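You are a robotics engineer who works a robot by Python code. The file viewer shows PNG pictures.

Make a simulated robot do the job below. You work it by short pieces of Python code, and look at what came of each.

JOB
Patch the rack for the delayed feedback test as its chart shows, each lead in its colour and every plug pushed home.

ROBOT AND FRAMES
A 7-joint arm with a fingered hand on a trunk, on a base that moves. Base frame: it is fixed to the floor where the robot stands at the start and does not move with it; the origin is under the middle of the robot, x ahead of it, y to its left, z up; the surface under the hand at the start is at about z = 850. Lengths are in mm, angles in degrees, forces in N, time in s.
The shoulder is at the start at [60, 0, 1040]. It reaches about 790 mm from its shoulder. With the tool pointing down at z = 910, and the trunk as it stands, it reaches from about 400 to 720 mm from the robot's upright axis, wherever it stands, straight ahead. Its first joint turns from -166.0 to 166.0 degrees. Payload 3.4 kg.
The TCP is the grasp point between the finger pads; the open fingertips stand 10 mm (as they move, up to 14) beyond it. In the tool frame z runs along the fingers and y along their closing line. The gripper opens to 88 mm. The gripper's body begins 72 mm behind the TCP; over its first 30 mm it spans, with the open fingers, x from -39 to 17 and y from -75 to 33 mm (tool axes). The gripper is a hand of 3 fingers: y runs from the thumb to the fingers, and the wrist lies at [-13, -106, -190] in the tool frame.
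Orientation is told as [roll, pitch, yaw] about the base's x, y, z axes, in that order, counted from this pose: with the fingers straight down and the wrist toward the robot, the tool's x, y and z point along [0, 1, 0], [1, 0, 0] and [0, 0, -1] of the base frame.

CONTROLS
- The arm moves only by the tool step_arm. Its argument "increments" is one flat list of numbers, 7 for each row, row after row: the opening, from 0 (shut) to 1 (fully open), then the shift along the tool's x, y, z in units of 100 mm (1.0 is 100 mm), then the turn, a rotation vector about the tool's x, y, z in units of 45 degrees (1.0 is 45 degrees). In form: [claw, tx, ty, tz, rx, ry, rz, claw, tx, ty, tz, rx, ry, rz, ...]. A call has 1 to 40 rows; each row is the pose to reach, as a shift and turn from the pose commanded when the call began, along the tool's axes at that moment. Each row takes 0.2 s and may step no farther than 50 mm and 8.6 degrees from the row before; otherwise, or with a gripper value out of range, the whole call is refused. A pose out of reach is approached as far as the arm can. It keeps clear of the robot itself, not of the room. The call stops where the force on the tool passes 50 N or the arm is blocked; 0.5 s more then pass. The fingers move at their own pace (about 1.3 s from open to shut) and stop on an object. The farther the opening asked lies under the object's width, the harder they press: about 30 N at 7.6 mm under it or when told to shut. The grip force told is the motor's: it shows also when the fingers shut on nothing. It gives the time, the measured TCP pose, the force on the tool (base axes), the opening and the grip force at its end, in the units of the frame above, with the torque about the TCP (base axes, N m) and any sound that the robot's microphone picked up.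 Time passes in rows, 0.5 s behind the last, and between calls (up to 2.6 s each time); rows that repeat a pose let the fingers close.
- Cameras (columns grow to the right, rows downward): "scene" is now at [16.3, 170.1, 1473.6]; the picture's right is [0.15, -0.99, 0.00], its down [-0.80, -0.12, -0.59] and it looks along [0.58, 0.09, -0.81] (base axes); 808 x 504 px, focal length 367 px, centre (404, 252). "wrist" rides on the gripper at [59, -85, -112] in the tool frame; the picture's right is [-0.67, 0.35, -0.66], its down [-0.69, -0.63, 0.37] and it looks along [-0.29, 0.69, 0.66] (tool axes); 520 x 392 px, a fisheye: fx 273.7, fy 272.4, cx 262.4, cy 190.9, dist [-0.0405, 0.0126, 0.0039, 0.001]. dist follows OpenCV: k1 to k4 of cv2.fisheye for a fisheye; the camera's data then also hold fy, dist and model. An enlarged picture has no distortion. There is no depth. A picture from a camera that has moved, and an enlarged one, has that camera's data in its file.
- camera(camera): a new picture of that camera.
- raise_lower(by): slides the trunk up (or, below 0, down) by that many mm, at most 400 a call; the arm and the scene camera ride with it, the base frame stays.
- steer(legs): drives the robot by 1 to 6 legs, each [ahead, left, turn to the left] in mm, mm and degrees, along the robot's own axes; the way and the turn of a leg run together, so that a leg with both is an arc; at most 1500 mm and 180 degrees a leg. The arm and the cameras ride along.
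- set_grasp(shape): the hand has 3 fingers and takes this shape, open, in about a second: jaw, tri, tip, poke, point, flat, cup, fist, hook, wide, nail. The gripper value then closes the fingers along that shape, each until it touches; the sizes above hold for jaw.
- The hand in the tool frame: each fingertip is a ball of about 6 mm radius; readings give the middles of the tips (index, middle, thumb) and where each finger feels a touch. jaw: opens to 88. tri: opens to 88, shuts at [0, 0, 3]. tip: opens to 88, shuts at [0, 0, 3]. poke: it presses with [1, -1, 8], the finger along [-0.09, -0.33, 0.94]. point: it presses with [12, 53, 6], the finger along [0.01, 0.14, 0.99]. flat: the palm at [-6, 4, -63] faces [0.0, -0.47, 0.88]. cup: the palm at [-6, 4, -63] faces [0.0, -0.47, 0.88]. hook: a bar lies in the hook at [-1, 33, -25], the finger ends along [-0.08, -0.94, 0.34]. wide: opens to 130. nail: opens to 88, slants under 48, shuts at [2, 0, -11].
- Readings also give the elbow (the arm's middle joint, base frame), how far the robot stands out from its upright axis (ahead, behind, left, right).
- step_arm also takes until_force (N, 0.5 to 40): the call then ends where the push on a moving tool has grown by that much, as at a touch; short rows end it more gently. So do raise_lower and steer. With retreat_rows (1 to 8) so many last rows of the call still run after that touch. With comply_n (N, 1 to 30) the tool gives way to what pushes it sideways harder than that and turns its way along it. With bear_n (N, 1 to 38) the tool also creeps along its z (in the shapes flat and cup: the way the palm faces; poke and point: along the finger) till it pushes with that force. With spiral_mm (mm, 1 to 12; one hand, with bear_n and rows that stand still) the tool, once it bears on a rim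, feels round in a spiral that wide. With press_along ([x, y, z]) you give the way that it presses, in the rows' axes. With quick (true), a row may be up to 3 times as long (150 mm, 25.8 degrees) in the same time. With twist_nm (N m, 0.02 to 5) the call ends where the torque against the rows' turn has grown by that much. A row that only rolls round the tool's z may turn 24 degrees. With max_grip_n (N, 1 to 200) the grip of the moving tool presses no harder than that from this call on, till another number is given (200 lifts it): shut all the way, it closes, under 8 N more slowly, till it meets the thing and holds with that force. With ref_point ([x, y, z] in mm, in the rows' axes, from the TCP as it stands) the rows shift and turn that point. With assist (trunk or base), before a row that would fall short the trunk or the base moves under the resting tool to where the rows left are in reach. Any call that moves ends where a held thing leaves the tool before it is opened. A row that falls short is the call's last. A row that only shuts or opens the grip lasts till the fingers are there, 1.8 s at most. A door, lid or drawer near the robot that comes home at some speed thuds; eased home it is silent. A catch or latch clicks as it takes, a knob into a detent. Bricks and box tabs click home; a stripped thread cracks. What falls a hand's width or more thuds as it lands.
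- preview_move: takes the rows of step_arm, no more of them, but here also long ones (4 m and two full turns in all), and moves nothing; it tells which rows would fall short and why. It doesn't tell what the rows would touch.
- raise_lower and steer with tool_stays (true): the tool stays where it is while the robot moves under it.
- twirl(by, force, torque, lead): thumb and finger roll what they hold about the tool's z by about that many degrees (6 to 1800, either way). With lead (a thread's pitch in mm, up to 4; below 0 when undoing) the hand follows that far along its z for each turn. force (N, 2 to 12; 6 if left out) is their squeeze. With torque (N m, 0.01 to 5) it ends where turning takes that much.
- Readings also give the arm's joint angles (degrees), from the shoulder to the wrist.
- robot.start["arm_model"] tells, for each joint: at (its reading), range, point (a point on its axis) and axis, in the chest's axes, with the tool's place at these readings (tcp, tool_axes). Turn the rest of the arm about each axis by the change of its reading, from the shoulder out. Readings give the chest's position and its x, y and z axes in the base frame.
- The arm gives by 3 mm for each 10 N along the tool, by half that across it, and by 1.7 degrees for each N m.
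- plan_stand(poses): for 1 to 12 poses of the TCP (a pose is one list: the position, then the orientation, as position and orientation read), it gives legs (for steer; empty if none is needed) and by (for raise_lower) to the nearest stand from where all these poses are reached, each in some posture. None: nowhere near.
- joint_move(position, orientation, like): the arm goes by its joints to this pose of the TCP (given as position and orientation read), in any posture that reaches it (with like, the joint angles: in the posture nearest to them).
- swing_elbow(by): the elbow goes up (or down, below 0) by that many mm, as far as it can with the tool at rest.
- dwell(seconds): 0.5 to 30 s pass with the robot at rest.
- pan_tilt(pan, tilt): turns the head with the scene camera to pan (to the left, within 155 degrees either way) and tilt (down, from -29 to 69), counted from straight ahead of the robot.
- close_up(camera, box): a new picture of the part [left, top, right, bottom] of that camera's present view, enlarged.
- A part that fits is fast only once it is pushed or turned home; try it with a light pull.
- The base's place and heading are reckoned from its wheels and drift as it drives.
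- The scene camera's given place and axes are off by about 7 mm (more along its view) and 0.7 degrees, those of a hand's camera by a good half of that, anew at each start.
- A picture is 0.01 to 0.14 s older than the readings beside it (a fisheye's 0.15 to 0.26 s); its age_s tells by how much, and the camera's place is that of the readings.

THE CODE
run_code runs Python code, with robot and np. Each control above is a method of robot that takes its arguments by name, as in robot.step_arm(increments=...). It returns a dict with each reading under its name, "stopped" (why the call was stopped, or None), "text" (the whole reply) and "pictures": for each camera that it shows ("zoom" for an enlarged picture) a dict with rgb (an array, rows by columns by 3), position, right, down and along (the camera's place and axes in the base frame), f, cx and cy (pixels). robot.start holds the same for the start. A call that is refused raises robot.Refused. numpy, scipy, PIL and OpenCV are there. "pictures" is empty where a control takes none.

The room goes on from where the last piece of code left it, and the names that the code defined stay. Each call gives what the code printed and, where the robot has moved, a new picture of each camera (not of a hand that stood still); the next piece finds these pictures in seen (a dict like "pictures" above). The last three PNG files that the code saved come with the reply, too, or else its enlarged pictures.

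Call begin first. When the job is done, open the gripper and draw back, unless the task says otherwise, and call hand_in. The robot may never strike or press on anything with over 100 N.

Request:
begin()

```text
The code runs in /workdir/runs/start0.
time: 0.0
position: [468.5, -185.4, 1228.0]
orientation: [0.1, 0.0, 0.0]
force: [0.2, 0.3, 0.2]
torque: [-0.04, 0.01, -0.01]
gripper_width: 87.4
finger_force: 0.1
shape: jaw
fingertips: [[5.3, 48.9, 1.9], [-8.4, 49.7, 2.7], [-0.2, -49.2, 0.8]]
joint angles: [27.4, 9.6, -7.1, 62.9, 21.5, 76.4, -33.4]
elbow: [123.5, -37.7, 1293.7]
trunk travel left (down, up): [-513.0, 77.0]
robot x, y, heading: [1.3, -0.6, -0.1]
stands out: [533.0, 245.0, 245.0, 247.0]
chest position: [-1.2, -0.2, 1040.1]
chest axes: [[1.0, 0.0, 0.0004], [0.0, 1.0, -0.0002], [-0.0004, 0.0002, 1.0]]
head pan, tilt: [8.8, 54.1]
at 0 s; pictures: scene, wrist
```

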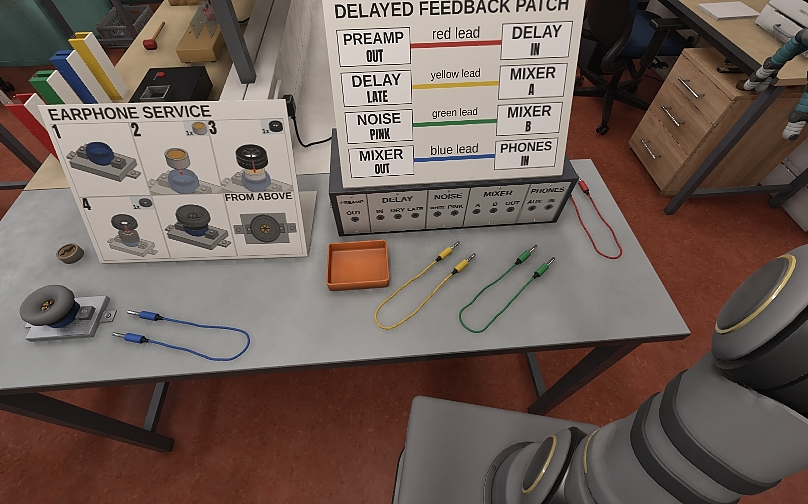

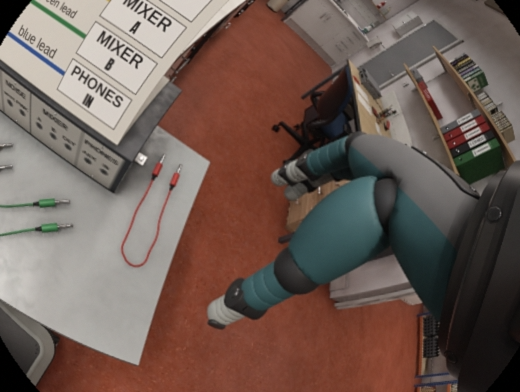

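```python
import pprint
print({k:v for k,v in robot.start.items() if k not in('pictures','text')})
for k,p in robot.start['pictures'].items():
    print(k,{a:b for a,b in p.items() if a!='rgb'})
r=robot.close_up(camera='scene',box=[325,150,595,250])
print(r['text'])
print({a:b for a,b in r['pictures']['zoom'].items() if a!='rgb'})
r2=robot.close_up(camera='scene',box=[310,0,610,190])
r3=robot.close_up(camera='scene',box=[360,220,590,350])
```

```text
{'stopped': None, 'time': 0.0, 'position': [468.5, -185.4, 1228.0], 'orientation': [0.1, 0.0, 0.0], 'force': [0.2, 0.3, 0.2], 'torque': [-0.04, 0.01, -0.01], 'gripper_width': 87.4, 'finger_force': 0.1, 'shape': 'jaw', 'fingertips': [[5.3, 48.9, 1.9], [-8.4, 49.7, 2.7], [-0.2, -49.2, 0.8]], 'joint angles': [27.4, 9.6, -7.1, 62.9, 21.5, 76.4, -33.4], 'elbow': [123.5, -37.7, 1293.7], 'trunk travel left (down, up)': [-513.0, 77.0], 'robot x, y, heading': [1.3, -0.6, -0.1], 'stands out': [533.0, 245.0, 245.0, 247.0], 'chest position': [-1.2, -0.2, 1040.1], 'chest axes': [[1.0, 0.0, 0.0004], [0.0, 1.0, -0.0002], [-0.0004, 0.0002, 1.0]], 'head pan, tilt': [8.8, 54.1], 'arm_model': {'at': [27.42, 9.62, -7.12, 62.92, 21.51, 76.43, -33.35], 'range': [[-164.0, 164.0], [-84.0, 118.0], [-147.0, 147.0], [2.0, 147.0], [-164.0, 164.0], [-115.0, 115.0], [-172.0, 172.0]], 'point': [[60.3, -0.2, -153.2], [60.4, -0.3, 0.3], [72.0, -6.3, 77.3], [126.9, -39.6, 251.3], [197.3, -86.3, 313.9], [364.2, -199.1, 377.4], [406.3, -199.1, 321.5]], 'axis': [[-0.0004, 0.0002, -1.0], [0.4605, 0.8876, 0.0], [0.1487, -0.0772, 0.9859], [0.5655, 0.8245, -0.0207], [0.79, -0.5343, 0.3008], [0.4393, 0.8354, 0.3303], [0.6012, -0.0002, -0.7991]], 'slides': [False, False, False, False, False, False, False], 'tcp': [469.9, -186.5, 187.6], 'tool_axes': [[-0.0001, 1.0,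 -0.0003], [1.0, 0.0001, -0.0008], [-0.0008, -0.0003, -1.0]]}}
scene {'position': array([  16.3,  170.1, 1473.6]), 'right': array([ 1.522e-01, -9.883e-01,  3.000e-04]), 'down': array([-0.8007, -0.1235, -0.5862]), 'along': array([ 0.5794,  0.089 , -0.8102]), 'f': 366.7, 'cx': 404.0, 'cy': 252.0, 'age_s': 0.048}
wrist {'position': array([ 384.7, -126.8, 1339.2]), 'right': array([ 0.3502, -0.6689,  0.6557]), 'down': array([-0.6281, -0.687 , -0.3654]), 'along': array([ 0.6949, -0.2839, -0.6607]), 'f': 273.7, 'cx': 262.4, 'cy': 190.9, 'fy': 272.4, 'dist': array([-0.0405,  0.0126,  0.0039,  0.001 ]), 'model': 'fisheye', 'age_s': 0.198}
2.99 times; it has an f, cx and cy of its own
{'position': array([  16.3,  170.1, 1473.6]), 'right': array([ 1.522e-01, -9.883e-01,  3.000e-04]), 'down': array([-0.8007, -0.1235, -0.5862]), 'along': array([ 0.5794,  0.089 , -0.8102]), 'f': 1097.4, 'cx': 236.4, 'cy': 407.6, 'age_s': 0.048}
at 0 s; pictures: 002_zoom.png, 003_zoom.png, 004_zoom.png
```

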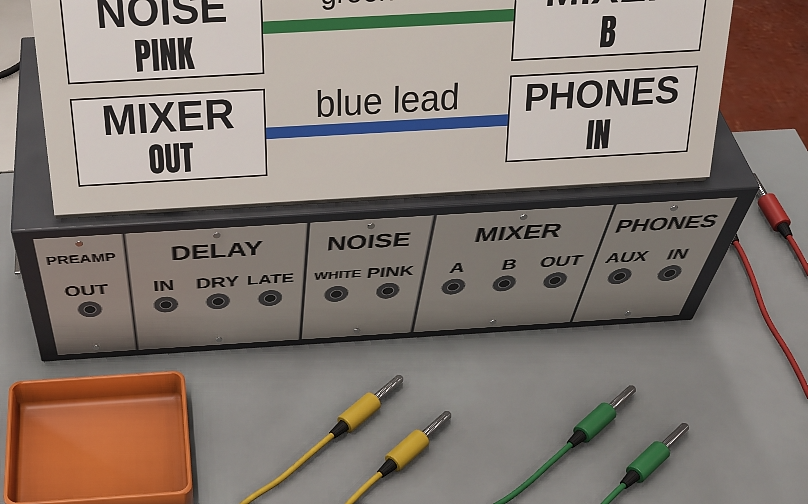

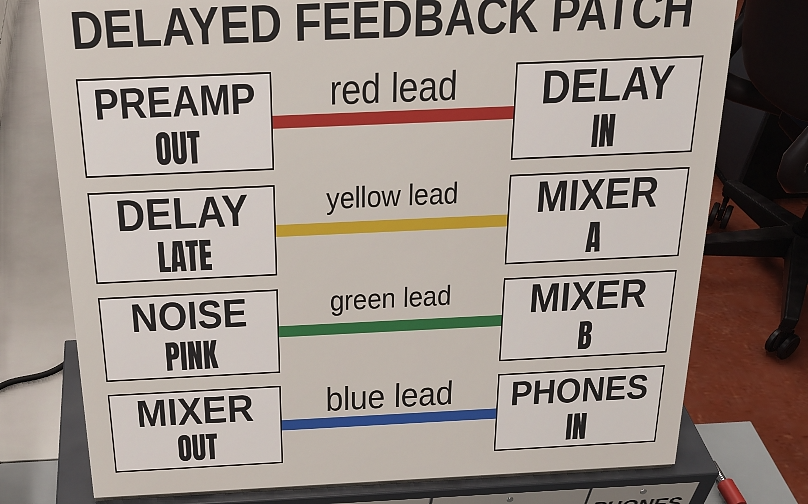

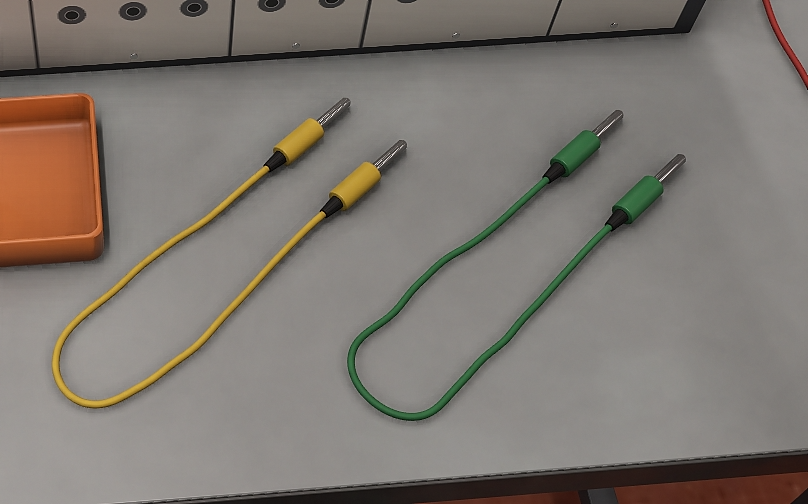

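```python
import cv2
from PIL import Image, ImageDraw
from scipy.spatial.transform import Rotation as Rot
np.set_printoptions(precision=2,suppress=True,linewidth=160)
def ray(p,u,v):
    if p.get('model')=='fisheye':
        K=np.array([[p['f'],0,p['cx']],[0,p['fy'],p['cy']],[0,0,1]])
        xy=cv2.fisheye.undistortPoints(np.array([[[u,v]]],float),K,np.array(p['dist'],float))[0,0]
    else:
        xy=[(u-p['cx'])/p['f'],(v-p['cy'])/p['f']]
    d=np.array(p['right'])*xy[0]+np.array(p['down'])*xy[1]+np.array(p['along'])
    return np.array(p['position'],float),d/np.linalg.norm(d)
def onz(p,u,v,z):
    o,d=ray(p,u,v); return o+d*(z-o[2])/d[2]
def onplane(p,u,v,P,n):
    o,d=ray(p,u,v); return o+d*np.dot(P-o,n)/np.dot(d,n)
def proj(p,X):
    d=np.array(X,float)-p['position']
    c=np.array([d@p['right'],d@p['down'],d@p['along']])
    if p.get('model')=='fisheye':
        r=np.hypot(c[0],c[1]); th=np.arctan2(r,c[2]); k=p['dist']
        td=th*(1+k[0]*th**2+k[1]*th**4+k[2]*th**6+k[3]*th**8)
        return np.array([p['cx']+p['f']*td*c[0]/r,p['cy']+p['fy']*td*c[1]/r])
    return np.array([p['cx']+p['f']*c[0]/c[2],p['cy']+p['f']*c[1]/c[2]])
def tri(rays):
    A=np.zeros((3,3));b=np.zeros(3)
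    for o,d in rays:
        M=np.eye(3)-np.outer(d,d);A+=M;b+=M@o
    X=np.linalg.solve(A,b)
    return X,[float(np.linalg.norm(np.cross(X-o,d))) for o,d in rays]
R0=np.array([[0,1,0],[1,0,0],[0,0,-1]],float).T
def Rof(o): return Rot.from_euler('xyz',o,degrees=True).as_matrix()@R0
def oof(R): return Rot.from_matrix(R@R0.T).as_euler('xyz',degrees=True)
z1=r['pictures']['zoom']; z3=r3['pictures']['zoom']; s0=robot.start['pictures']['scene']; w0=robot.start['pictures']['wrist']
print('rack bottom L,R',onz(z1,43,361,850),onz(z1,693,318,850))
for n,(a,b,c) in dict(y1=((349,100),(320,125),(278,160)),y2=((405,142),(377,168),(334,202)),g1=((621,112),(594,134),(556,167)),g2=((684,156),(657,181),(618,214))).items():
    print(n,[onz(z3,*q,857) for q in (a,b,c)])
for n,q in dict(b1=(150,315),b2=(135,338),r1=(584,187),tray=(328,243),tray2=(390,287),tabR=(690,335),tabRR=(591,160),tabL=(0,389)).items(): print(n,onz(s0,*q,855))
A=onz(z1,43,361,850);B=onz(z1,693,318,850)
u_=(B-A)/np.linalg.norm(B-A); n_=np.cross([0,0,1],u_)
print(u_,n_)
for q in [(90,309),(166,304),(218,301),(270,298),(336,294),(387,291),(453,287),(504,283),(555,280),(619,276),(669,273),(11,231),(756,186)]:
    print(onplane(z1,*q,A,n_))
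print('red', onz(w0,160,165,857), onz(w0,175,180,857))
print('green w', onz(w0,48,203,857), onz(w0,50,227,857))
```

```text
rack bottom L,R [482.06 383.23 850.  ] [595.63 -85.26 850.  ]
y1 [array([501.68, 126.07, 857.  ]), array([480.29, 141.89, 857.  ]), array([451.22, 164.12, 857.  ])]
y2 [array([475.49,  91.46, 857.  ]), array([454.34, 106.78, 857.  ]), array([427.03, 129.77, 857.  ])]
g1 [array([517.44, -35.54, 857.  ]), array([498.38, -18.81, 857.  ]), array([470.89,   4.08, 857.  ])]
g2 [array([490.21, -70.07, 857.  ]), array([469.81, -53.18, 857.  ]), array([443.44, -29.7 , 857.  ])]
b1 [244.71 680.9  855.  ]
b2 [199.01 682.41 855.  ]
r1 [ 713.65 -157.73  855.  ]
tray [457.4  400.84 855.  ]
tray2 [371.37 252.19 855.  ]
tabR [ 355.49 -295.67  855.  ]
tabRR [ 816.77 -188.2   855.  ]
tabL [ 83.94 850.08 855.  ]
[ 0.24 -0.97  0.  ] [ 0.97  0.24 -0.  ]
[491.4  344.72 903.24]
[503.69 294.03 903.39]
[512.14 259.15 903.05]
[520.64 224.08 902.71]
[531.49 179.31 902.48]
[539.93 144.5  902.21]
[550.91  99.2  901.97]
[559.4   64.18 902.75]
[567.98  28.8  902.47]
[578.79 -15.79 902.37]
[587.29 -50.87 902.16]
[481.75 384.52 981.38]
[594.77 -81.74 981.54]
red [722.6  -99.25 857.  ] [ 722.42 -145.25  857.  ]
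green w [490.66   2.61 857.  ] [463.48 -30.17 857.  ]
at 0 s; pictures: none, as the robot has not moved
```

```python
S={'r':robot.start}
def upd(r):
    if 'position' in r: S['r']=r
    return r
def cur():
    r=S['r']; return np.array(r['position'],float),Rof(r['orientation'])
def brief(r=None):
    r=r or S['r']
    print({k:r.get(k) for k in ('stopped','time','position','orientation','force','torque','gripper_width','finger_force','joint angles','elbow')})
def mkrows(wps,claw,step=40,ang=7.5,start=None):
    P0,Rr0=start or cur()
    rows=[];Pp,Rp=P0,Rr0
    for w in wps:
        P=np.array(w[0],float);R=w[1] if w[1] is not None else Rp
        c=w[2] if len(w)>2 else claw
        rv=Rot.from_matrix(Rp.T@R).as_rotvec()
        n=int(max(1,np.ceil(np.linalg.norm(P-Pp)/step),np.ceil(np.degrees(np.linalg.norm(rv))/ang)))
        for i in range(1,n+1):
            Pi=Pp+(P-Pp)*i/n; Ri=Rp@Rot.from_rotvec(rv*i/n).as_matrix()
            rows.append([c,*(Rr0.T@(Pi-P0)/100),*(np.degrees(Rot.from_matrix(Rr0.T@Ri).as_rotvec())/45)])
        Pp,Rp=P,R
    return rows
def flat(rows): return [float(x) for r in rows for x in r]
def prev(wps,claw=1):
    rows=mkrows(wps,claw,step=100,ang=20)
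    r=robot.preview_move(increments=flat(rows)); print(r['text']); return r
def Ryt(yaw,tilt=0,lean=0):
    # yaw about base z; tilt about tool y (wrist toward tool +x for tilt>0); lean about tool x
    return Rof([0,0,yaw])@Rot.from_euler('y',-tilt,degrees=True).as_matrix()@Rot.from_euler('x',lean,degrees=True).as_matrix()
print(Ryt(103.6,25))
a=robot.close_up(camera='scene',box=[0,230,270,400])
b=robot.close_up(camera='scene',box=[530,150,700,270])
c=robot.close_up(camera='wrist',box=[90,120,230,280])
prev([([440,60,1050],Ryt(103.6,25))])
```

```text
[[-0.88 -0.24  0.41]
 [-0.21  0.97  0.1 ]
 [-0.42  0.   -0.91]]
every row is in reach
fingertips at the last pose, as now bent (base frame): [[426.0, 106.0, 1045.0], [438.0, 110.0, 1050.0], [453.0, 10.0, 1048.0]]
at 0 s; pictures: scene, wrist, 005_zoom.png, 006_zoom.png, 007_zoom.png
```

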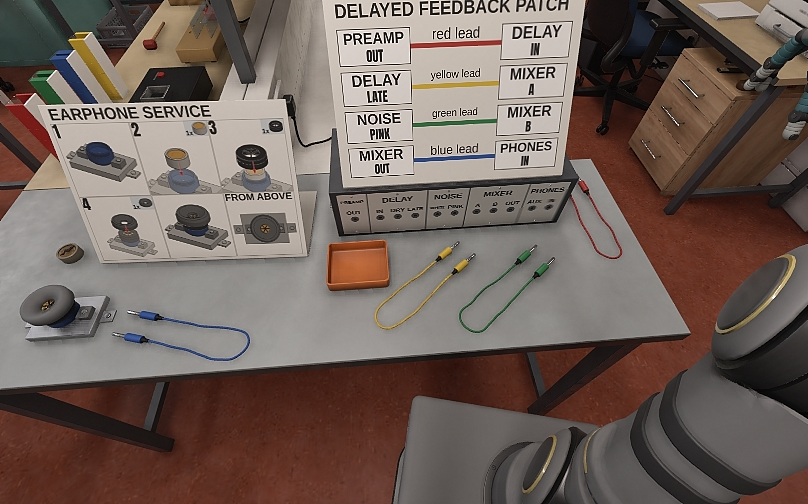

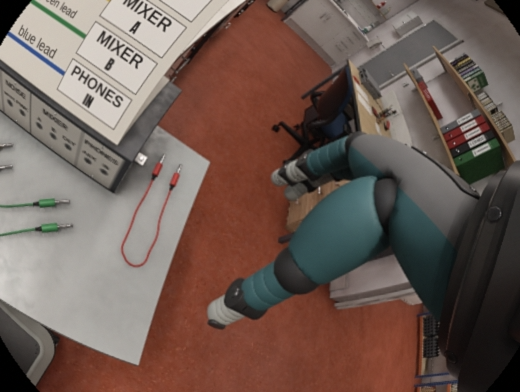

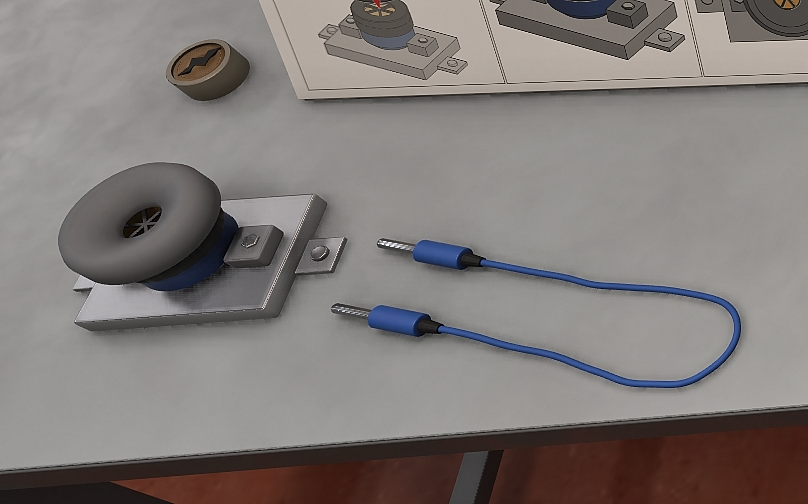

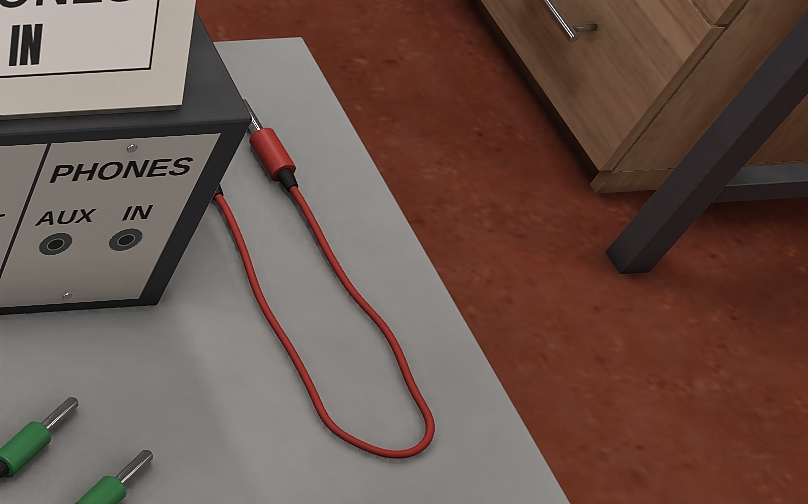

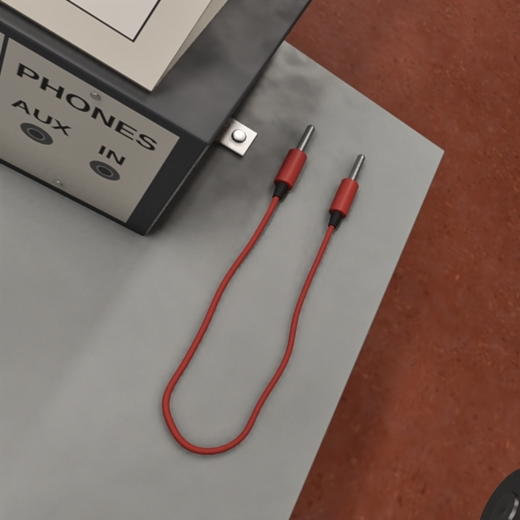

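```python
def go(wps,claw,step=40,ang=7.5,hold=0,start=None,**kw):
    rows=mkrows(wps,claw,step,ang,start)
    rows+= [rows[-1]]*hold
    assert len(rows)<=40,len(rows)
    r=upd(robot.step_arm(increments=flat(rows),**kw))
    if r['stopped']: print('STOPPED',r['stopped'])
    return r
r=go([([420,60,1050],Ryt(103.6,25))],1)
print(r['text'])
```

```text
time: 3.6
position: [421.3, 61.9, 1047.3]
orientation: [-25.1, 0.2, 103.5]
force: [-0.2, -0.3, -0.2]
torque: [-0.01, 0.01, 0.0]
gripper_width: 87.5
finger_force: 0.1
shape: jaw
fingertips: [[5.3, 48.9, 1.9], [-8.4, 49.7, 2.7], [-0.2, -49.2, 0.8]]
joint angles: [12.7, -2.9, 2.4, 113.2, 46.3, 71.7, -138.4]
elbow: [80.2, -2.8, 1302.1]
joints allow a turn about the tool's z of: [100.0, -80.0]
trunk travel left (down, up): [-513.0, 77.0]
robot x, y, heading: [1.3, -0.6, -0.1]
stands out: [444.0, 245.0, 246.0, 236.0]
chest position: [-1.3, -0.0, 1040.1]
chest axes: [[1.0, 0.0, 0.0005], [0.0, 1.0, -0.0005], [-0.0005, 0.0005, 1.0]]
head pan, tilt: [8.8, 54.1]
at 4 s; pictures: scene, wrist
```

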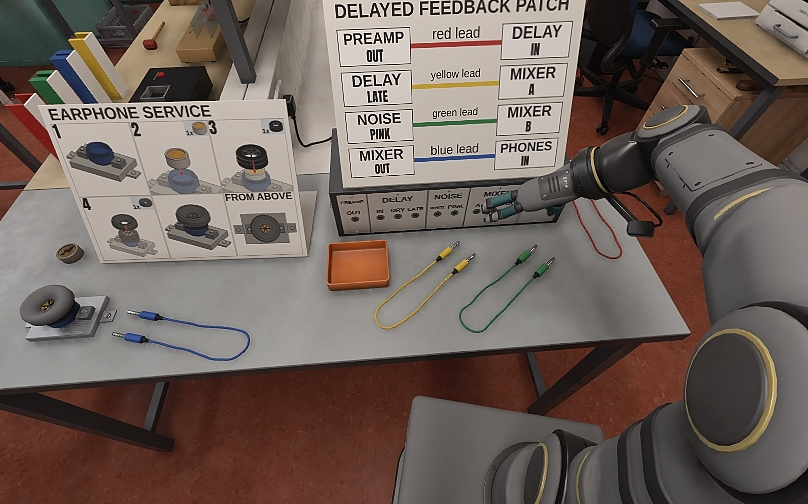

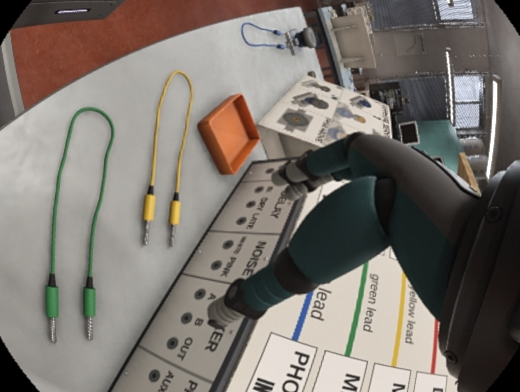

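```python
def hold(claw,n=3,**kw):
    return upd(robot.step_arm(increments=[claw,0,0,0,0,0,0]*n,**kw))
def zoomat(cam,X,half,base=None,asp=None):
    p=base or robot.camera(camera=cam)['pictures'][cam]
    u,v=proj(p,X); H,W=p['rgb'].shape[:2]
    hw=half*(asp or 1)
    l=int(round(min(max(0,u-hw),W-2*hw)));t=int(round(min(max(0,v-half),H-2*half)))
    return robot.close_up(camera=cam,box=[l,t,int(l+2*hw),int(t+2*half)])['pictures']['zoom']
def save(name,*ims,cols=None):
    ims=[i['rgb'] if isinstance(i,dict) else i for i in ims]
    cols=cols or len(ims)
    h=max(i.shape[0] for i in ims);w=max(i.shape[1] for i in ims)
    if cols==len(ims):
        out=np.hstack([np.pad(i,((0,h-i.shape[0]),(0,0),(0,0))) for i in ims])
    else:
        rws=int(np.ceil(len(ims)/cols));out=np.zeros((h*rws,w*cols,3),np.uint8)
        for k,i in enumerate(ims): out[(k//cols)*h:(k//cols)*h+i.shape[0],(k%cols)*w:(k%cols)*w+i.shape[1]]=i
    Image.fromarray(out).save(name+'.png')
ims=[];wi=[]
for sh in ['jaw','tri','tip','nail']:
    upd(robot.set_grasp(shape=sh))
    for c in (0.35,0.16):
        r=hold(c,4); print(sh,c,r['gripper_width'],r['fingertips'],r['position'])
    P,R=cur()
    ims.append(zoomat('scene',P+R@[0,-20,-30],45,asp=1.3)); wi.append(zoomat('wrist',P,90))
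upd(robot.set_grasp(shape='jaw'))
save('a',*ims,cols=2);save('b',*wi,cols=2)
```

```text
jaw 0.35 31.1 [[5.1, 20.9, 3.6], [-9.3, 22.7, 2.6], [-0.6, -22.5, 1.8]] [421.7, 60.4, 1047.2]
jaw 0.16 14.3 [[4.9, 11.9, 2.7], [-9.3, 13.0, 2.7], [-1.1, -13.2, 1.7]] [421.7, 60.4, 1047.2]
tri 0.35 30.7 [[8.4, 21.5, 3.1], [-6.9, 21.4, 3.1], [-0.1, -21.9, 1.8]] [421.7, 60.4, 1047.2]
tri 0.16 13.3 [[6.6, 11.3, 2.8], [-6.5, 13.4, 4.1], [0.0, -14.1, 3.3]] [421.7, 60.4, 1047.2]
tip 0.35 29.5 [[0.3, 20.1, 3.0], [-7.2, -2.8, -39.2], [-0.3, -21.6, 3.0]] [421.7, 60.4, 1047.2]
tip 0.16 14.6 [[-0.2, 12.7, 3.0], [-7.2, -2.8, -39.2], [0.6, -13.0, 2.3]] [421.7, 60.4, 1047.2]
nail 0.35 30.0 [[1.3, 22.0, -10.2], [-6.5, -3.3, -39.8], [1.0, -21.8, -11.1]] [421.7, 60.4, 1047.2]
nail 0.16 13.1 [[2.3, 13.2, -9.4], [-6.5, -3.3, -39.8], [1.8, -12.5, -11.2]] [421.7, 60.4, 1047.2]
at 24 s; pictures: scene, wrist, a.png, b.png
```

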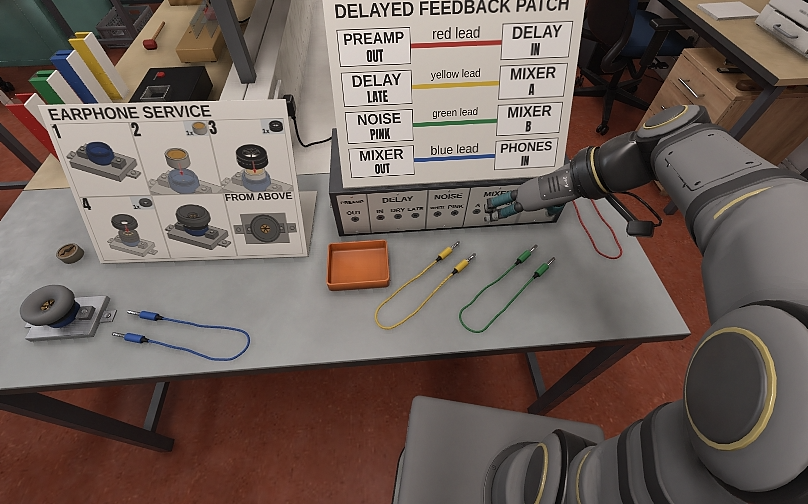

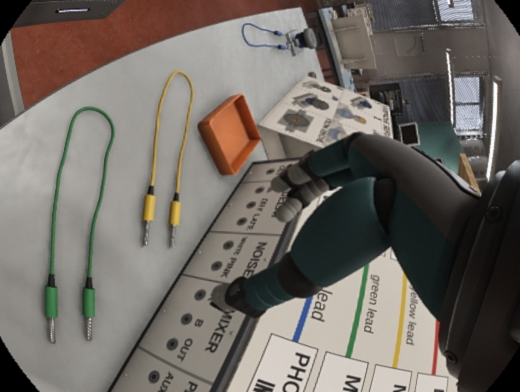

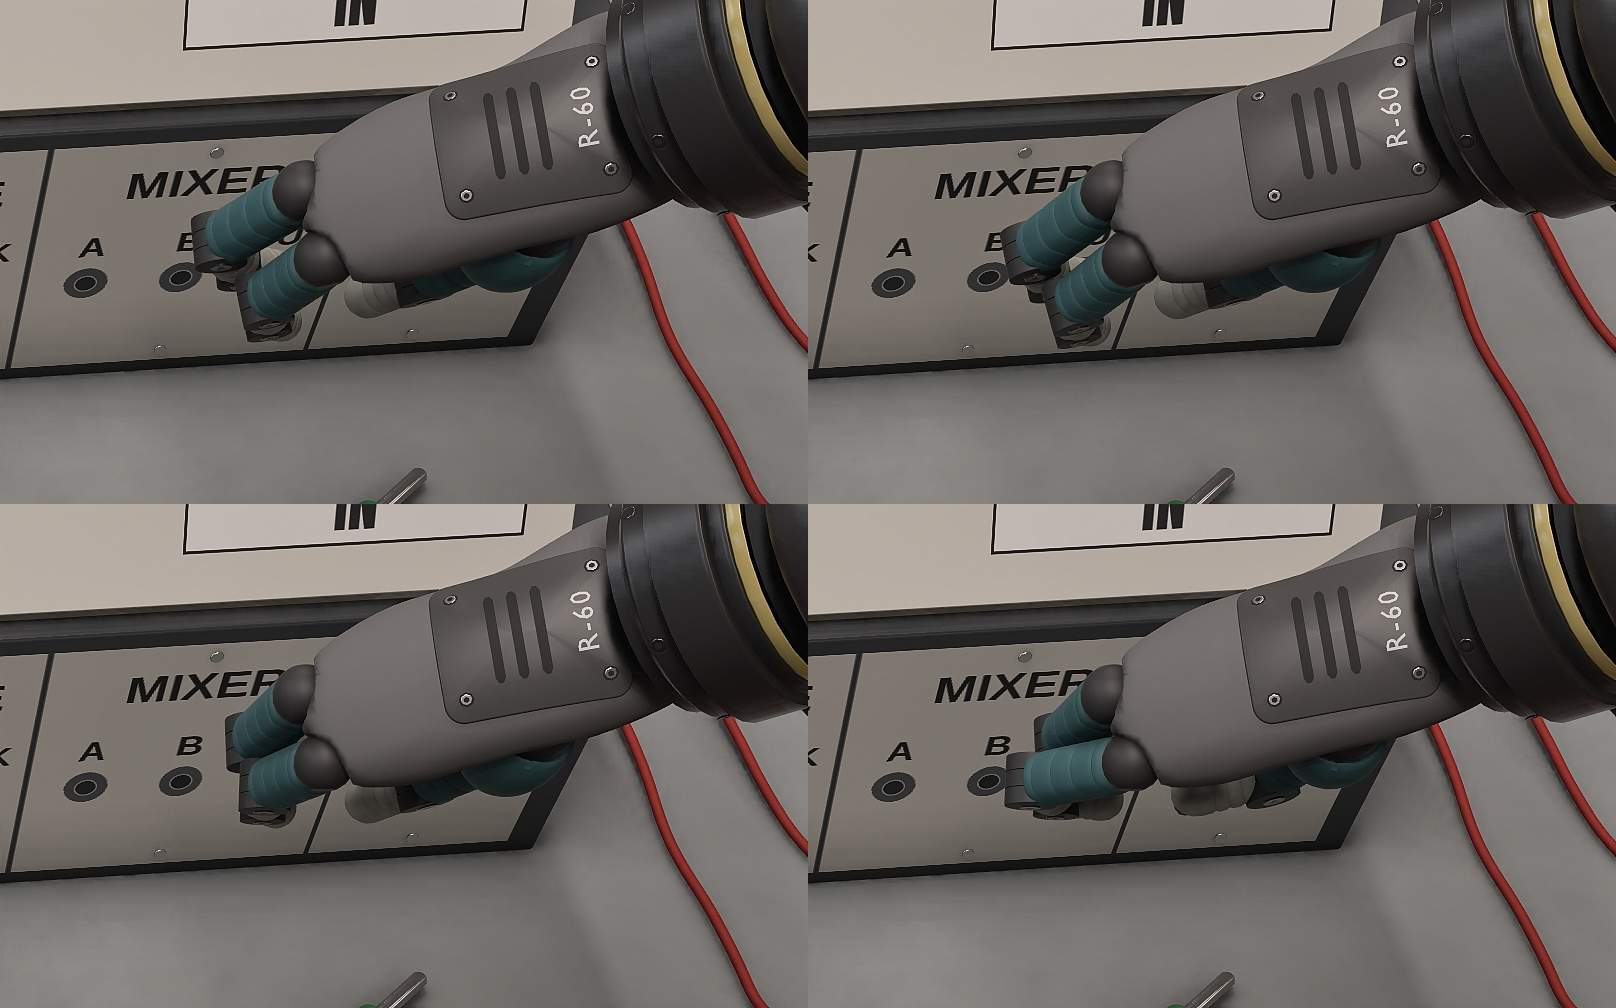

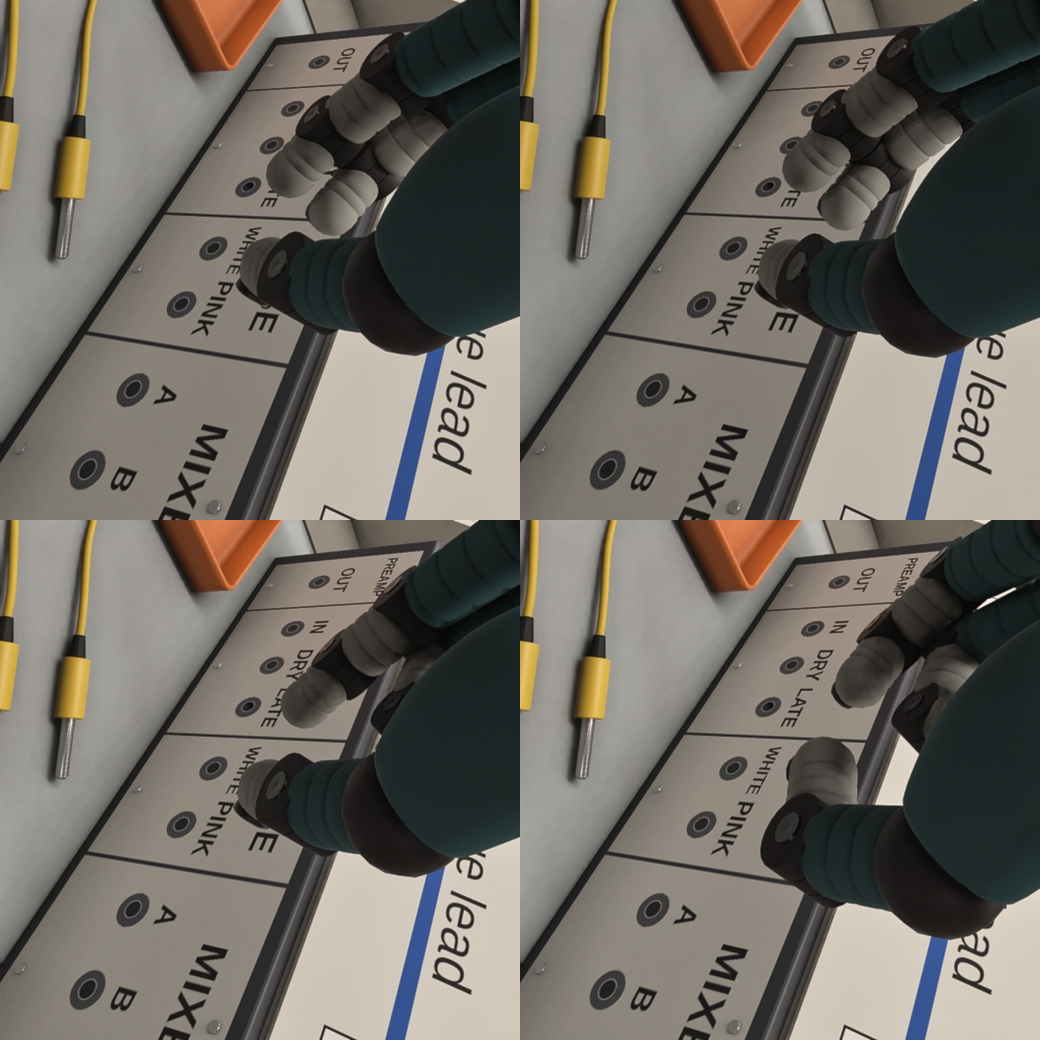

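```python
names=['PRE','DIN','DRY','LATE','WHITE','PINK','A','B','MOUT','AUX','PIN']
SK={n:onplane(z1,*q,A,n_) for n,q in zip(names,[(90,309),(166,304),(218,301),(270,298),(336,294),(387,291),(453,287),(504,283),(555,280),(619,276),(669,273)])}
def dwell(t=0.8): return upd(robot.dwell(seconds=t))
views=[]
def grab(cam,Xs,half):
    r=S['r']; base=robot.camera(camera=cam)['pictures'][cam]
    out=[]
    for X in Xs:
        z=zoomat(cam,X,half,base=base,asp=1.6 if cam=='scene' else 1)
        v=dict(cam=cam,z=z,P=np.array(r['position']),R=Rof(r['orientation']),base=base); views.append(v); out.append(z)
    return out
ims=[]
poses=[([420,60,1050],Ryt(103.6,25)),([450,130,960],Ryt(103.6,25)),([410,260,980],Ryt(90,15)),([420,180,980],Ryt(50,10)),([450,100,1000],Ryt(10,0,0)),([470,20,970],Ryt(60,20,0))]
for P,R in poses:
    go([(P,R)],1); r=dwell(1); print(P,r['position'],r['orientation'],oof(R),r['joint angles'])
    base=robot.camera(camera='wrist')['pictures']['wrist']
    ims.append(base['rgb'])
    grab('wrist',[SK['DIN'],SK['PINK'],SK['MOUT']],60)
save('a',*ims,cols=3)
save('b',*[cv2.resize(v['z']['rgb'],(260,260)) for v in views],cols=6)
```

```text
[420, 60, 1050] [420.1, 59.1, 1050.2] [-25.0, 0.1, 103.9] [-25.    0.  103.6] [12.9, -3.0, 2.1, 112.6, 46.0, 72.8, -138.5]
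[450, 130, 960] [450.4, 131.4, 961.2] [-25.0, 0.0, 103.4] [-25.    0.  103.6] [6.1, 9.4, 8.4, 116.2, 53.3, 53.1, -143.1]
[410, 260, 980] [407.7, 256.3, 981.5] [-14.9, 0.0, 90.2] [-15.   0.  90.] [-9.3, 6.3, 17.1, 114.2, 43.3, 38.4, -99.0]
[420, 180, 980] [419.3, 182.9, 977.8] [-10.3, -0.3, 50.0] [-10.   0.  50.] [-6.5, -4.0, 15.3, 125.8, 27.4, 22.9, -53.4]
[450, 100, 1000] [449.7, 99.5, 1000.5] [0.0, 0.1, 10.0] [ 0.  0. 10.] [8.0, -6.9, 20.0, 123.8, 1.9, 25.7, 1.3]
[470, 20, 970] [472.3, 18.7, 970.5] [-19.8, -0.3, 59.6] [-20.   0.  60.] [3.3, 1.4, -5.4, 122.7, 52.9, 35.7, -113.8]
at 40 s; pictures: scene, wrist, a.png, b.png
```

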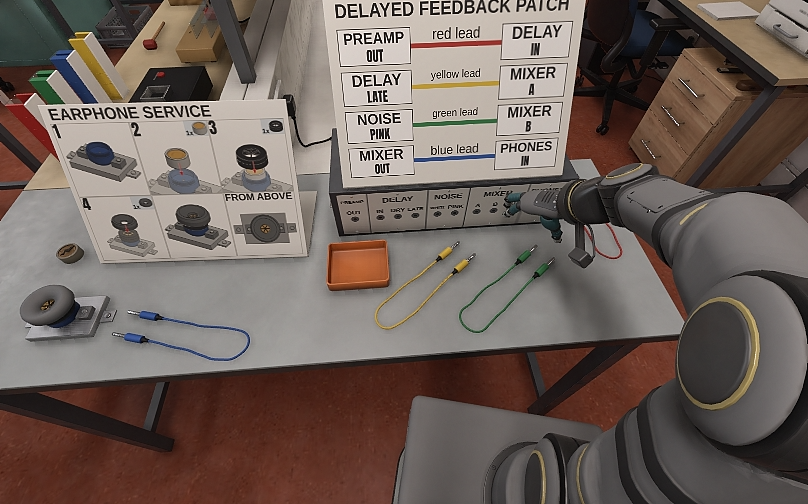

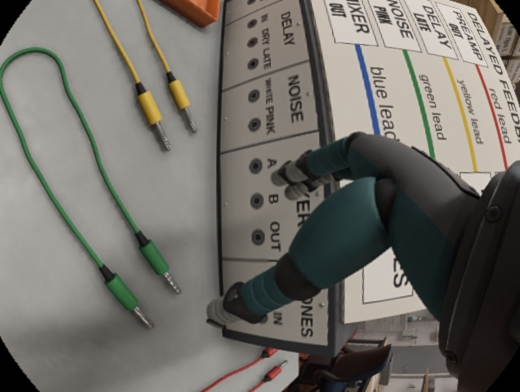

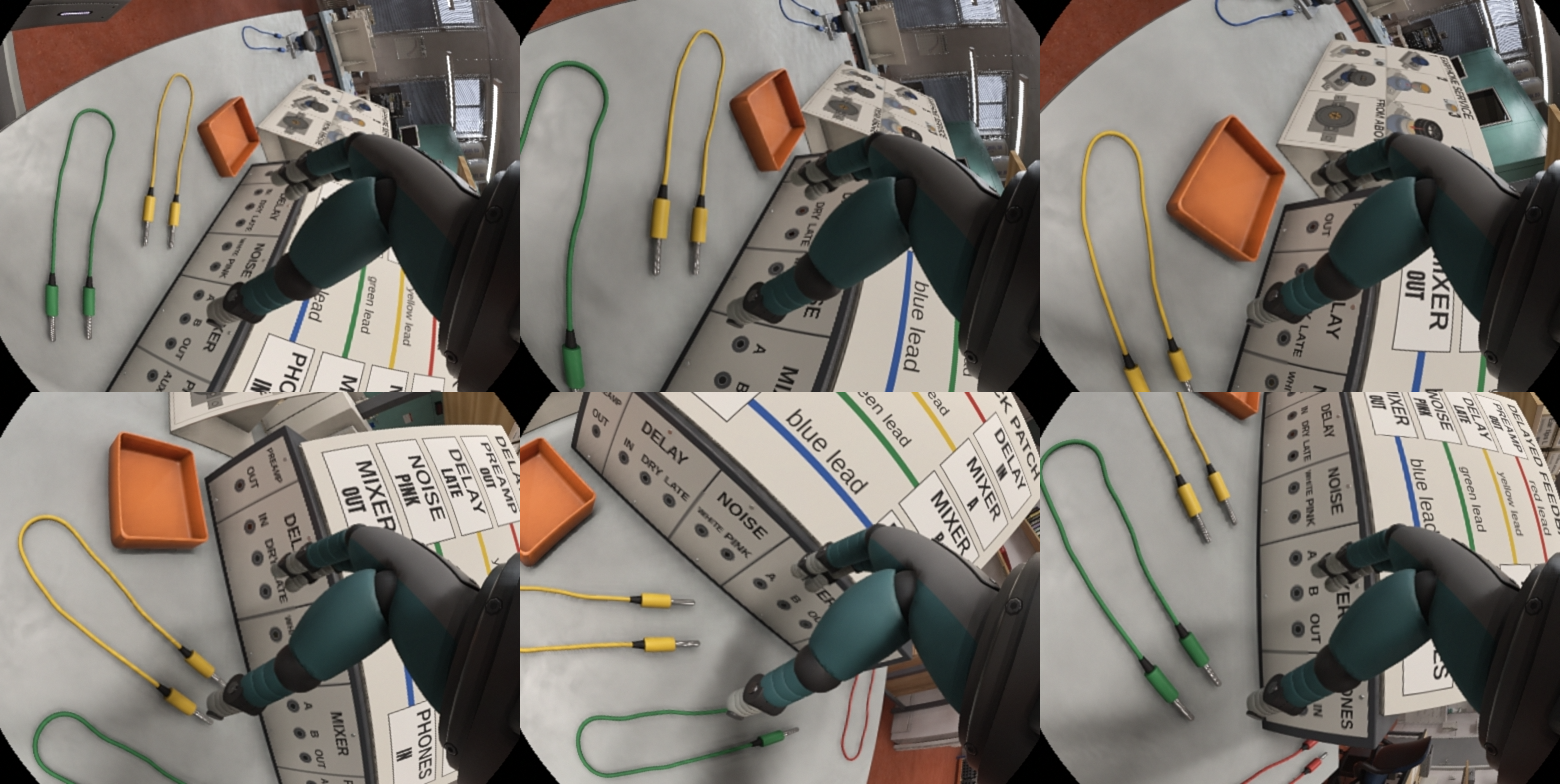

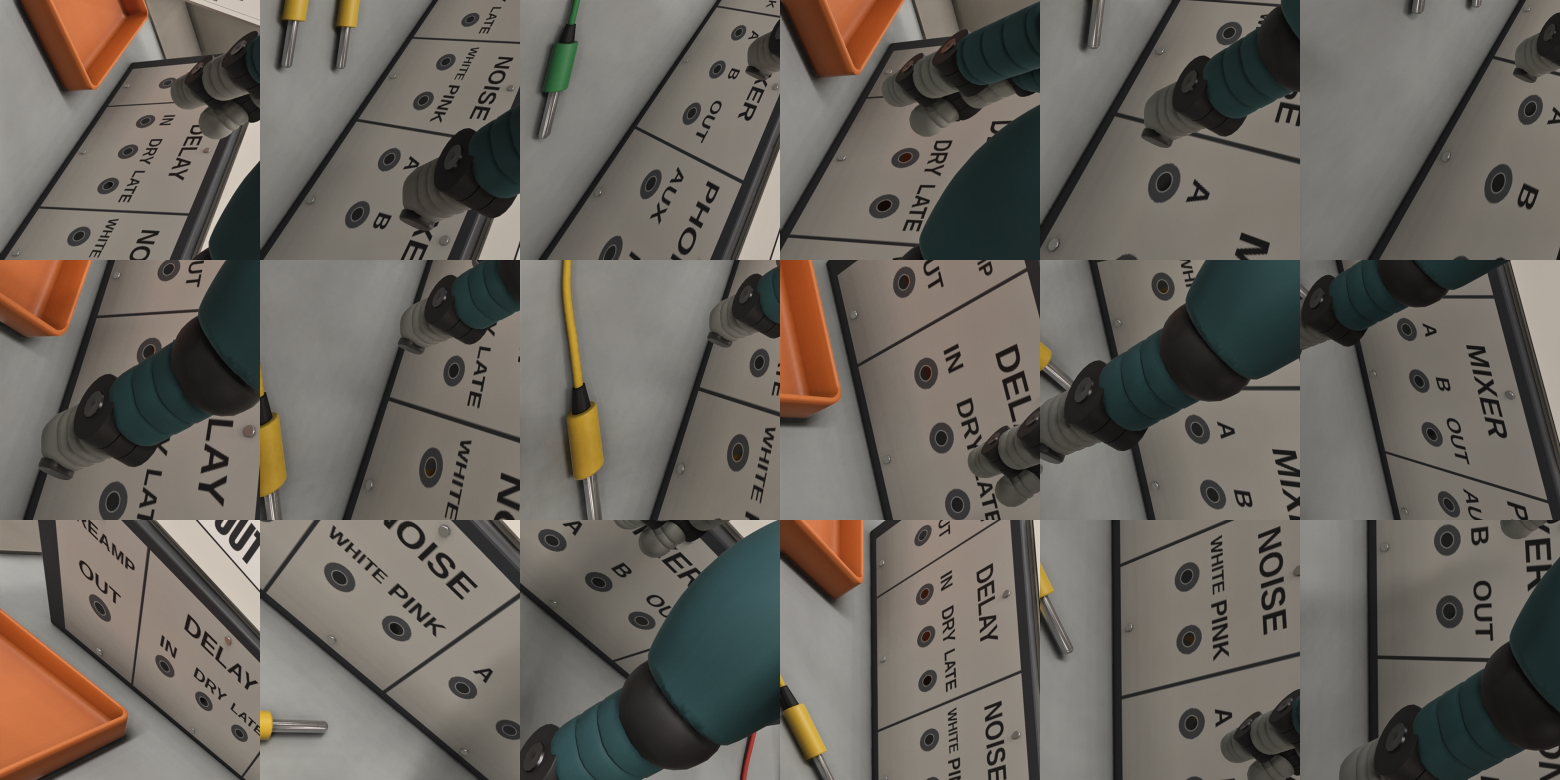

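```python
from scipy.optimize import least_squares
def find_rings(z):
    g=cv2.cvtColor(z['rgb'],cv2.COLOR_RGB2GRAY).astype(np.float32)
    g=cv2.GaussianBlur(g,(0,0),0.8)
    bg=cv2.morphologyEx(g,cv2.MORPH_CLOSE,cv2.getStructuringElement(cv2.MORPH_ELLIPSE,(91,91)))
    m=((g/bg)<0.72).astype(np.uint8)
    cs,_=cv2.findContours(m,cv2.RETR_EXTERNAL,cv2.CHAIN_APPROX_NONE)
    out=[]
    for c in cs:
        if len(c)<40 or len(c)>400: continue
        p=c[:,0,:].astype(float)
        if p.min()<1 or p[:,0].max()>g.shape[1]-2 or p[:,1].max()>g.shape[0]-2: continue
        (x,y),(a,b),t=cv2.fitEllipse(c); t=np.radians(t)
        q=(p-[x,y])@np.array([[np.cos(t),-np.sin(t)],[np.sin(t),np.cos(t)]])
        rr=np.hypot(q[:,0]/(a/2),q[:,1]/(b/2))
        if np.std(rr)*min(a,b)/2<0.55 and m[int(y),int(x)]: out.append((x,y,a,b))
    return out
obs=[]
for vi,v in enumerate(views):
    z=v['z']
    for x,y,a,b in find_rings(z):
        X=onplane(z,x,y,A,n_)
        k=min(names,key=lambda n:np.linalg.norm(SK[n]-X)); 
        dia=max(a,b)*np.linalg.norm(X-z['position'])/z['f']
        ok=np.linalg.norm(SK[k]-X)<17 and dia>12
        print(vi,k,X-SK[k],round(dia,1),ok)
        if ok: obs.append((vi,k,x,y))
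```

```text
0 WHITE [-1.98  8.16 27.75] 6.5 False
0 WHITE [-2.33  9.62  8.59] 16.8 True
1 B [-2.74 11.32  8.12] 21.4 True
1 A [-1.02  4.23 36.52] 8.3 False
1 A [-2.62 10.81  8.92] 19.3 True
1 PINK [-3.73 15.38 27.55] 9.6 False
1 PINK [-2.38  9.84  8.7 ] 17.2 True
1 WHITE [ 2.18 -8.99 57.81] 13.9 False
1 WHITE [-2.33  9.61  8.44] 16.7 True
1 LATE [-2.19  9.05  8.23] 16.0 True
2 AUX [-2.98 12.27  8.47] 32.8 True
2 MOUT [-2.9  11.97  8.43] 25.2 True
2 B [-2.75 11.33  8.15] 21.2 True
2 A [-2.62 10.82  8.96] 19.1 True
3 LATE [-2.55 10.51  8.5 ] 16.2 True
3 DRY [-2.47 10.17  8.15] 15.9 True
4 A [-2.96 12.21  9.26] 22.6 True
4 WHITE [-2.68 11.07  8.7 ] 16.8 True
5 B [-3.09 12.73  8.5 ] 28.6 True
5 A [-2.96 12.21  9.27] 22.6 True
Traceback (most recent call last):
  File "code7", line 22, in <module>
    for x,y,a,b in find_rings(z):
                   ~~~~~~~~~~^^^
  File "code7", line 17, in find_rings
    if np.std(rr)*min(a,b)/2<0.55 and m[int(y),int(x)]: out.append((x,y,a,b))
                                      ~^^^^^^^^^^^^^^^
IndexError: index 567 is out of bounds for axis 1 with size 520
at 40 s; pictures: none, as the robot has not moved
```

```python
def find_rings(z):
    g=cv2.cvtColor(z['rgb'],cv2.COLOR_RGB2GRAY).astype(np.float32)
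    g=cv2.GaussianBlur(g,(0,0),0.8)
    bg=cv2.morphologyEx(g,cv2.MORPH_CLOSE,cv2.getStructuringElement(cv2.MORPH_ELLIPSE,(91,91)))
    m=((g/bg)<0.72).astype(np.uint8)
    cs,_=cv2.findContours(m,cv2.RETR_EXTERNAL,cv2.CHAIN_APPROX_NONE)
    out=[]
    for c in cs:
        if len(c)<40 or len(c)>400: continue
        p=c[:,0,:].astype(float)
        if p.min()<1 or p[:,0].max()>g.shape[1]-2 or p[:,1].max()>g.shape[0]-2: continue
        (x,y),(a,b),t=cv2.fitEllipse(c); t=np.radians(t)
        if not(0<x<g.shape[1]-1 and 0<y<g.shape[0]-1): continue
        q=(p-[x,y])@np.array([[np.cos(t),-np.sin(t)],[np.sin(t),np.cos(t)]])
        rr=np.hypot(q[:,0]/(a/2),q[:,1]/(b/2))
        if np.std(rr)*min(a,b)/2<0.55 and m[int(y),int(x)]: out.append((x,y,p))
    return out
SK1={k:v+[-2.5,10.5,8.5] for k,v in SK.items()}
obs=[]
for vi,v in enumerate(views):
    z=v['z']
    for x,y,p in find_rings(z):
        Q=np.array([onplane(z,a,b,A,n_) for a,b in p])
        q2=np.c_[Q@u_,Q[:,2]].astype(np.float32)
        (cx,cy),(a,b),t=cv2.fitEllipse(q2)
        X=Q.mean(0); X=X+u_*(cx-X@u_); X[2]=cy
        k=min(names,key=lambda n:np.linalg.norm(SK1[n]-X)); 
        ok=np.linalg.norm(SK1[k]-X)<10 and min(a,b)>11
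        if ok:
            print(vi,k,X-SK1[k],round(a,1),round(b,1))
            obs.append((vi,k,*proj(z,X)))
def corr(z,c,Rt=None):
    # c: 3 shift (camera axes), 3 rotvec deg (camera axes)
    M=np.array([z['right'],z['down'],z['along']],float).T
    U,_,Vt=np.linalg.svd(M);M=U@Vt
    M2=M@Rot.from_rotvec(np.radians(c[3:6])).as_matrix()
    o=dict(z);o['position']=np.array(z['position'])+M@c[:3];o['right'],o['down'],o['along']=M2.T
    return o
print([ (v['z']['along']-v['base']['along']).round(3) for v in views[:3]])
def sockets(x):
    yaw=np.radians(x[3]);uu=np.array([np.sin(yaw),-np.cos(yaw),0])
    s=np.r_[0,x[4:14]]
    return {n:x[:3]+uu*s[i] for i,n in enumerate(names)}
def res(x):
    sk=sockets(x);c=x[14:20];out=[]
    for vi,k,a,b in obs:
        o,d=ray(corr(views[vi]['z'],c),a,b)
        out+=list(np.cross(sk[k]-o,d)/0.4)
    return np.r_[out,c[:3]/3,c[3:]/0.4]
x0=np.r_[SK1['PRE'],13.6,[52,88,124,170,206,253,289,325,371,407],np.zeros(6)]
f=least_squares(res,x0,loss='soft_l1');print(f.x);print(np.std(res(f.x)[:-6])*0.4, np.std(res(np.r_[f.x[:14],np.zeros(6)])[:-6])*0.4)
print(np.sqrt(np.diag(np.linalg.inv(f.jac.T@f.jac))))
```

```text
0 WHITE [ 0.14 -0.76  0.01] 15.6 16.0
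1 B [-0.28  0.96 -0.48] 15.5 15.7
1 A [-0.15  0.45  0.33] 15.6 15.8
1 PINK [ 0.09 -0.55  0.12] 15.3 15.6
1 WHITE [ 0.14 -0.77 -0.14] 15.6 15.9
1 LATE [ 0.28 -1.35 -0.34] 15.5 15.7
2 AUX [-0.52  1.96 -0.16] 15.6 15.8
2 MOUT [-0.44  1.63 -0.18] 15.6 15.7
2 B [-0.28  0.97 -0.45] 15.4 15.5
2 A [-0.16  0.46  0.37] 15.4 15.6
3 LATE [-0.08  0.16 -0.11] 15.8 16.0
3 DRY [ 0.   -0.19 -0.44] 15.6 15.8
4 A [-0.51  1.93  0.61] 15.8 15.9
4 WHITE [-0.22  0.74  0.08] 15.7 15.9
5 B [-0.65  2.48 -0.18] 15.6 15.8
5 A [-0.51  1.93  0.61] 15.7 15.9
7 WHITE [-0.65  2.49 -0.79] 15.9 16.2
7 LATE [-0.59  2.27 -0.96] 15.8 16.2
8 WHITE [-0.65  2.49 -0.86] 15.8 16.2
8 LATE [-0.59  2.23 -1.05] 15.8 16.1
9 DRY [-0.02 -0.09  3.46] 15.5 15.6
9 DIN [ 0.21 -1.07  3.16] 15.5 15.8
9 PRE [ 0.57 -2.53  3.3 ] 15.4 15.6
10 B [-1.38  5.49  3.8 ] 15.3 15.5
10 A [-1.12  4.44  4.59] 15.5 15.6
10 WHITE [-0.55  2.08  4.09] 15.5 15.8
11 AUX [-1.87  7.53  4.07] 15.4 15.5
11 MOUT [-1.64  6.59  3.98] 15.4 15.5
11 B [-1.36  5.43  3.72] 15.3 15.5
11 A [-1.11  4.41  4.53] 15.4 15.5
12 LATE [ 0.54 -2.43  3.6 ] 15.2 15.6
12 DRY [ 0.8  -3.47  3.34] 15.1 15.4
12 DIN [ 1.09 -4.67  3.1 ] 15.2 15.6
12 PRE [ 1.49 -6.34  3.34] 15.1 15.4
13 A [-0.42  1.55  4.05] 15.3 15.6
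13 PINK [ 0.01 -0.24  3.91] 15.2 15.4
13 WHITE [ 0.22 -1.11  3.72] 15.5 15.8
14 MOUT [-0.95  3.75  3.43] 15.4 15.5
14 B [-0.66  2.54  3.23] 15.3 15.6
14 A [-0.39  1.44  4.08] 15.4 15.6
15 WHITE [ 0.64 -2.84  1.43] 15.4 15.7
15 LATE [ 0.97 -4.19  1.21] 15.4 15.6
15 DRY [ 1.2  -5.16  0.85] 15.3 15.5
15 DIN [ 1.44 -6.14  0.52] 15.3 15.5
15 PRE [ 1.82 -7.69  0.67] 15.1 15.4
16 A [ 0.06 -0.43  1.97] 15.4 15.6
16 PINK [ 0.47 -2.14  1.74] 15.2 15.5
16 WHITE [ 0.67 -2.94  1.45] 15.5 15.7
17 MOUT [-0.52  1.95  1.45] 15.5 15.5
17 B [-0.22  0.72  1.18] 15.3 15.6
[array([0., 0., 0.]), array([0., 0., 0.]), array([0., 0., 0.])]
[490.92 355.82 907.72  13.87  52.2   87.97 124.35 170.63 206.79 252.93 288.97 325.18 371.19 391.17  -3.26   3.77  -2.17   0.44   0.28  -0.14]
0.590922348926018 1.740146899984655
Traceback (most recent call last):
  File "code8", line 53, in <module>
    print(np.sqrt(np.diag(np.linalg.inv(f.jac.T@f.jac))))
                          ~~~~~~~~~~~~~^^^^^^^^^^^^^^^
numpy.linalg.LinAlgError: Singular matrix
at 40 s; pictures: none, as the robot has not moved
```

```python
SS=dict(zip(names,[0,52,88,124,170,206,252,288,324,370,406]))
def sockets(x):
    yaw=np.radians(x[3]);uu=np.array([np.sin(yaw),-np.cos(yaw),0])
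    return {n:x[:3]+uu*SS[n]*x[4] for n in names}
def res(x):
    sk=sockets(x);c=x[5:11];out=[]
    for vi,k,a,b in obs:
        pe=x[11+6*(vi//3):17+6*(vi//3)]
        o,d=ray(corr(views[vi]['z'],c+pe),a,b)
        out+=list(np.cross(sk[k]-o,d)/0.2)
    pe=x[11:].reshape(-1,6)
    return np.r_[out,c[:3]/3,c[3:]/0.4,(pe[:,:3]/0.4).ravel(),(pe[:,3:]/0.12).ravel()]
x0=np.r_[SK1['PRE'],13.6,1,np.zeros(6),np.zeros(36)]
f=least_squares(res,x0,loss='soft_l1');print(f.x[:11],f.x[4]*1000);print(f.x[11:].reshape(-1,6));print(np.std(res(f.x)[:len(obs)*3])*0.2)
print(np.sqrt(np.diag(np.linalg.inv(f.jac.T@f.jac)))[:11])
CW=f.x[5:11].copy();SKT=sockets(f.x);YAW=f.x[3]
def wz(X,half=60):
    base=corr(robot.camera(camera='wrist')['pictures']['wrist'],CW)
    return corr(zoomat('wrist',X,half,base=base),CW)
za=wz([490,-5,862],50); zb=wz([460,-35,862],50)
go([([450,-20,960],Ryt(50,0))],1);dwell(1)
zc=wz([490,-5,862],50); zd=wz([460,-35,862],50)
save('a',za,zb,zc,zd,cols=2)
```

```text
[490.59 355.56 908.76  13.99   1.    -1.02   3.4   -2.14   0.37  -0.03  -0.21] 1002.2627621501213
[[ 0.18 -0.05 -0.05  0.02  0.09 -0.03]
 [-0.17  0.01  0.27 -0.04 -0.05  0.07]
 [ 0.15  0.17  0.04 -0.04  0.05 -0.05]
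 [-0.33  0.16 -0.19 -0.09 -0.33  0.  ]
 [ 0.06 -0.17  0.24  0.12  0.03 -0.02]
 [ 0.03 -0.07 -0.4   0.07  0.01  0.02]]
0.03975115033309111
[1.06 1.44 3.09 0.24 0.   2.14 0.78 2.1  0.2  0.13 0.15]
at 44 s; pictures: scene, wrist, a.png
```

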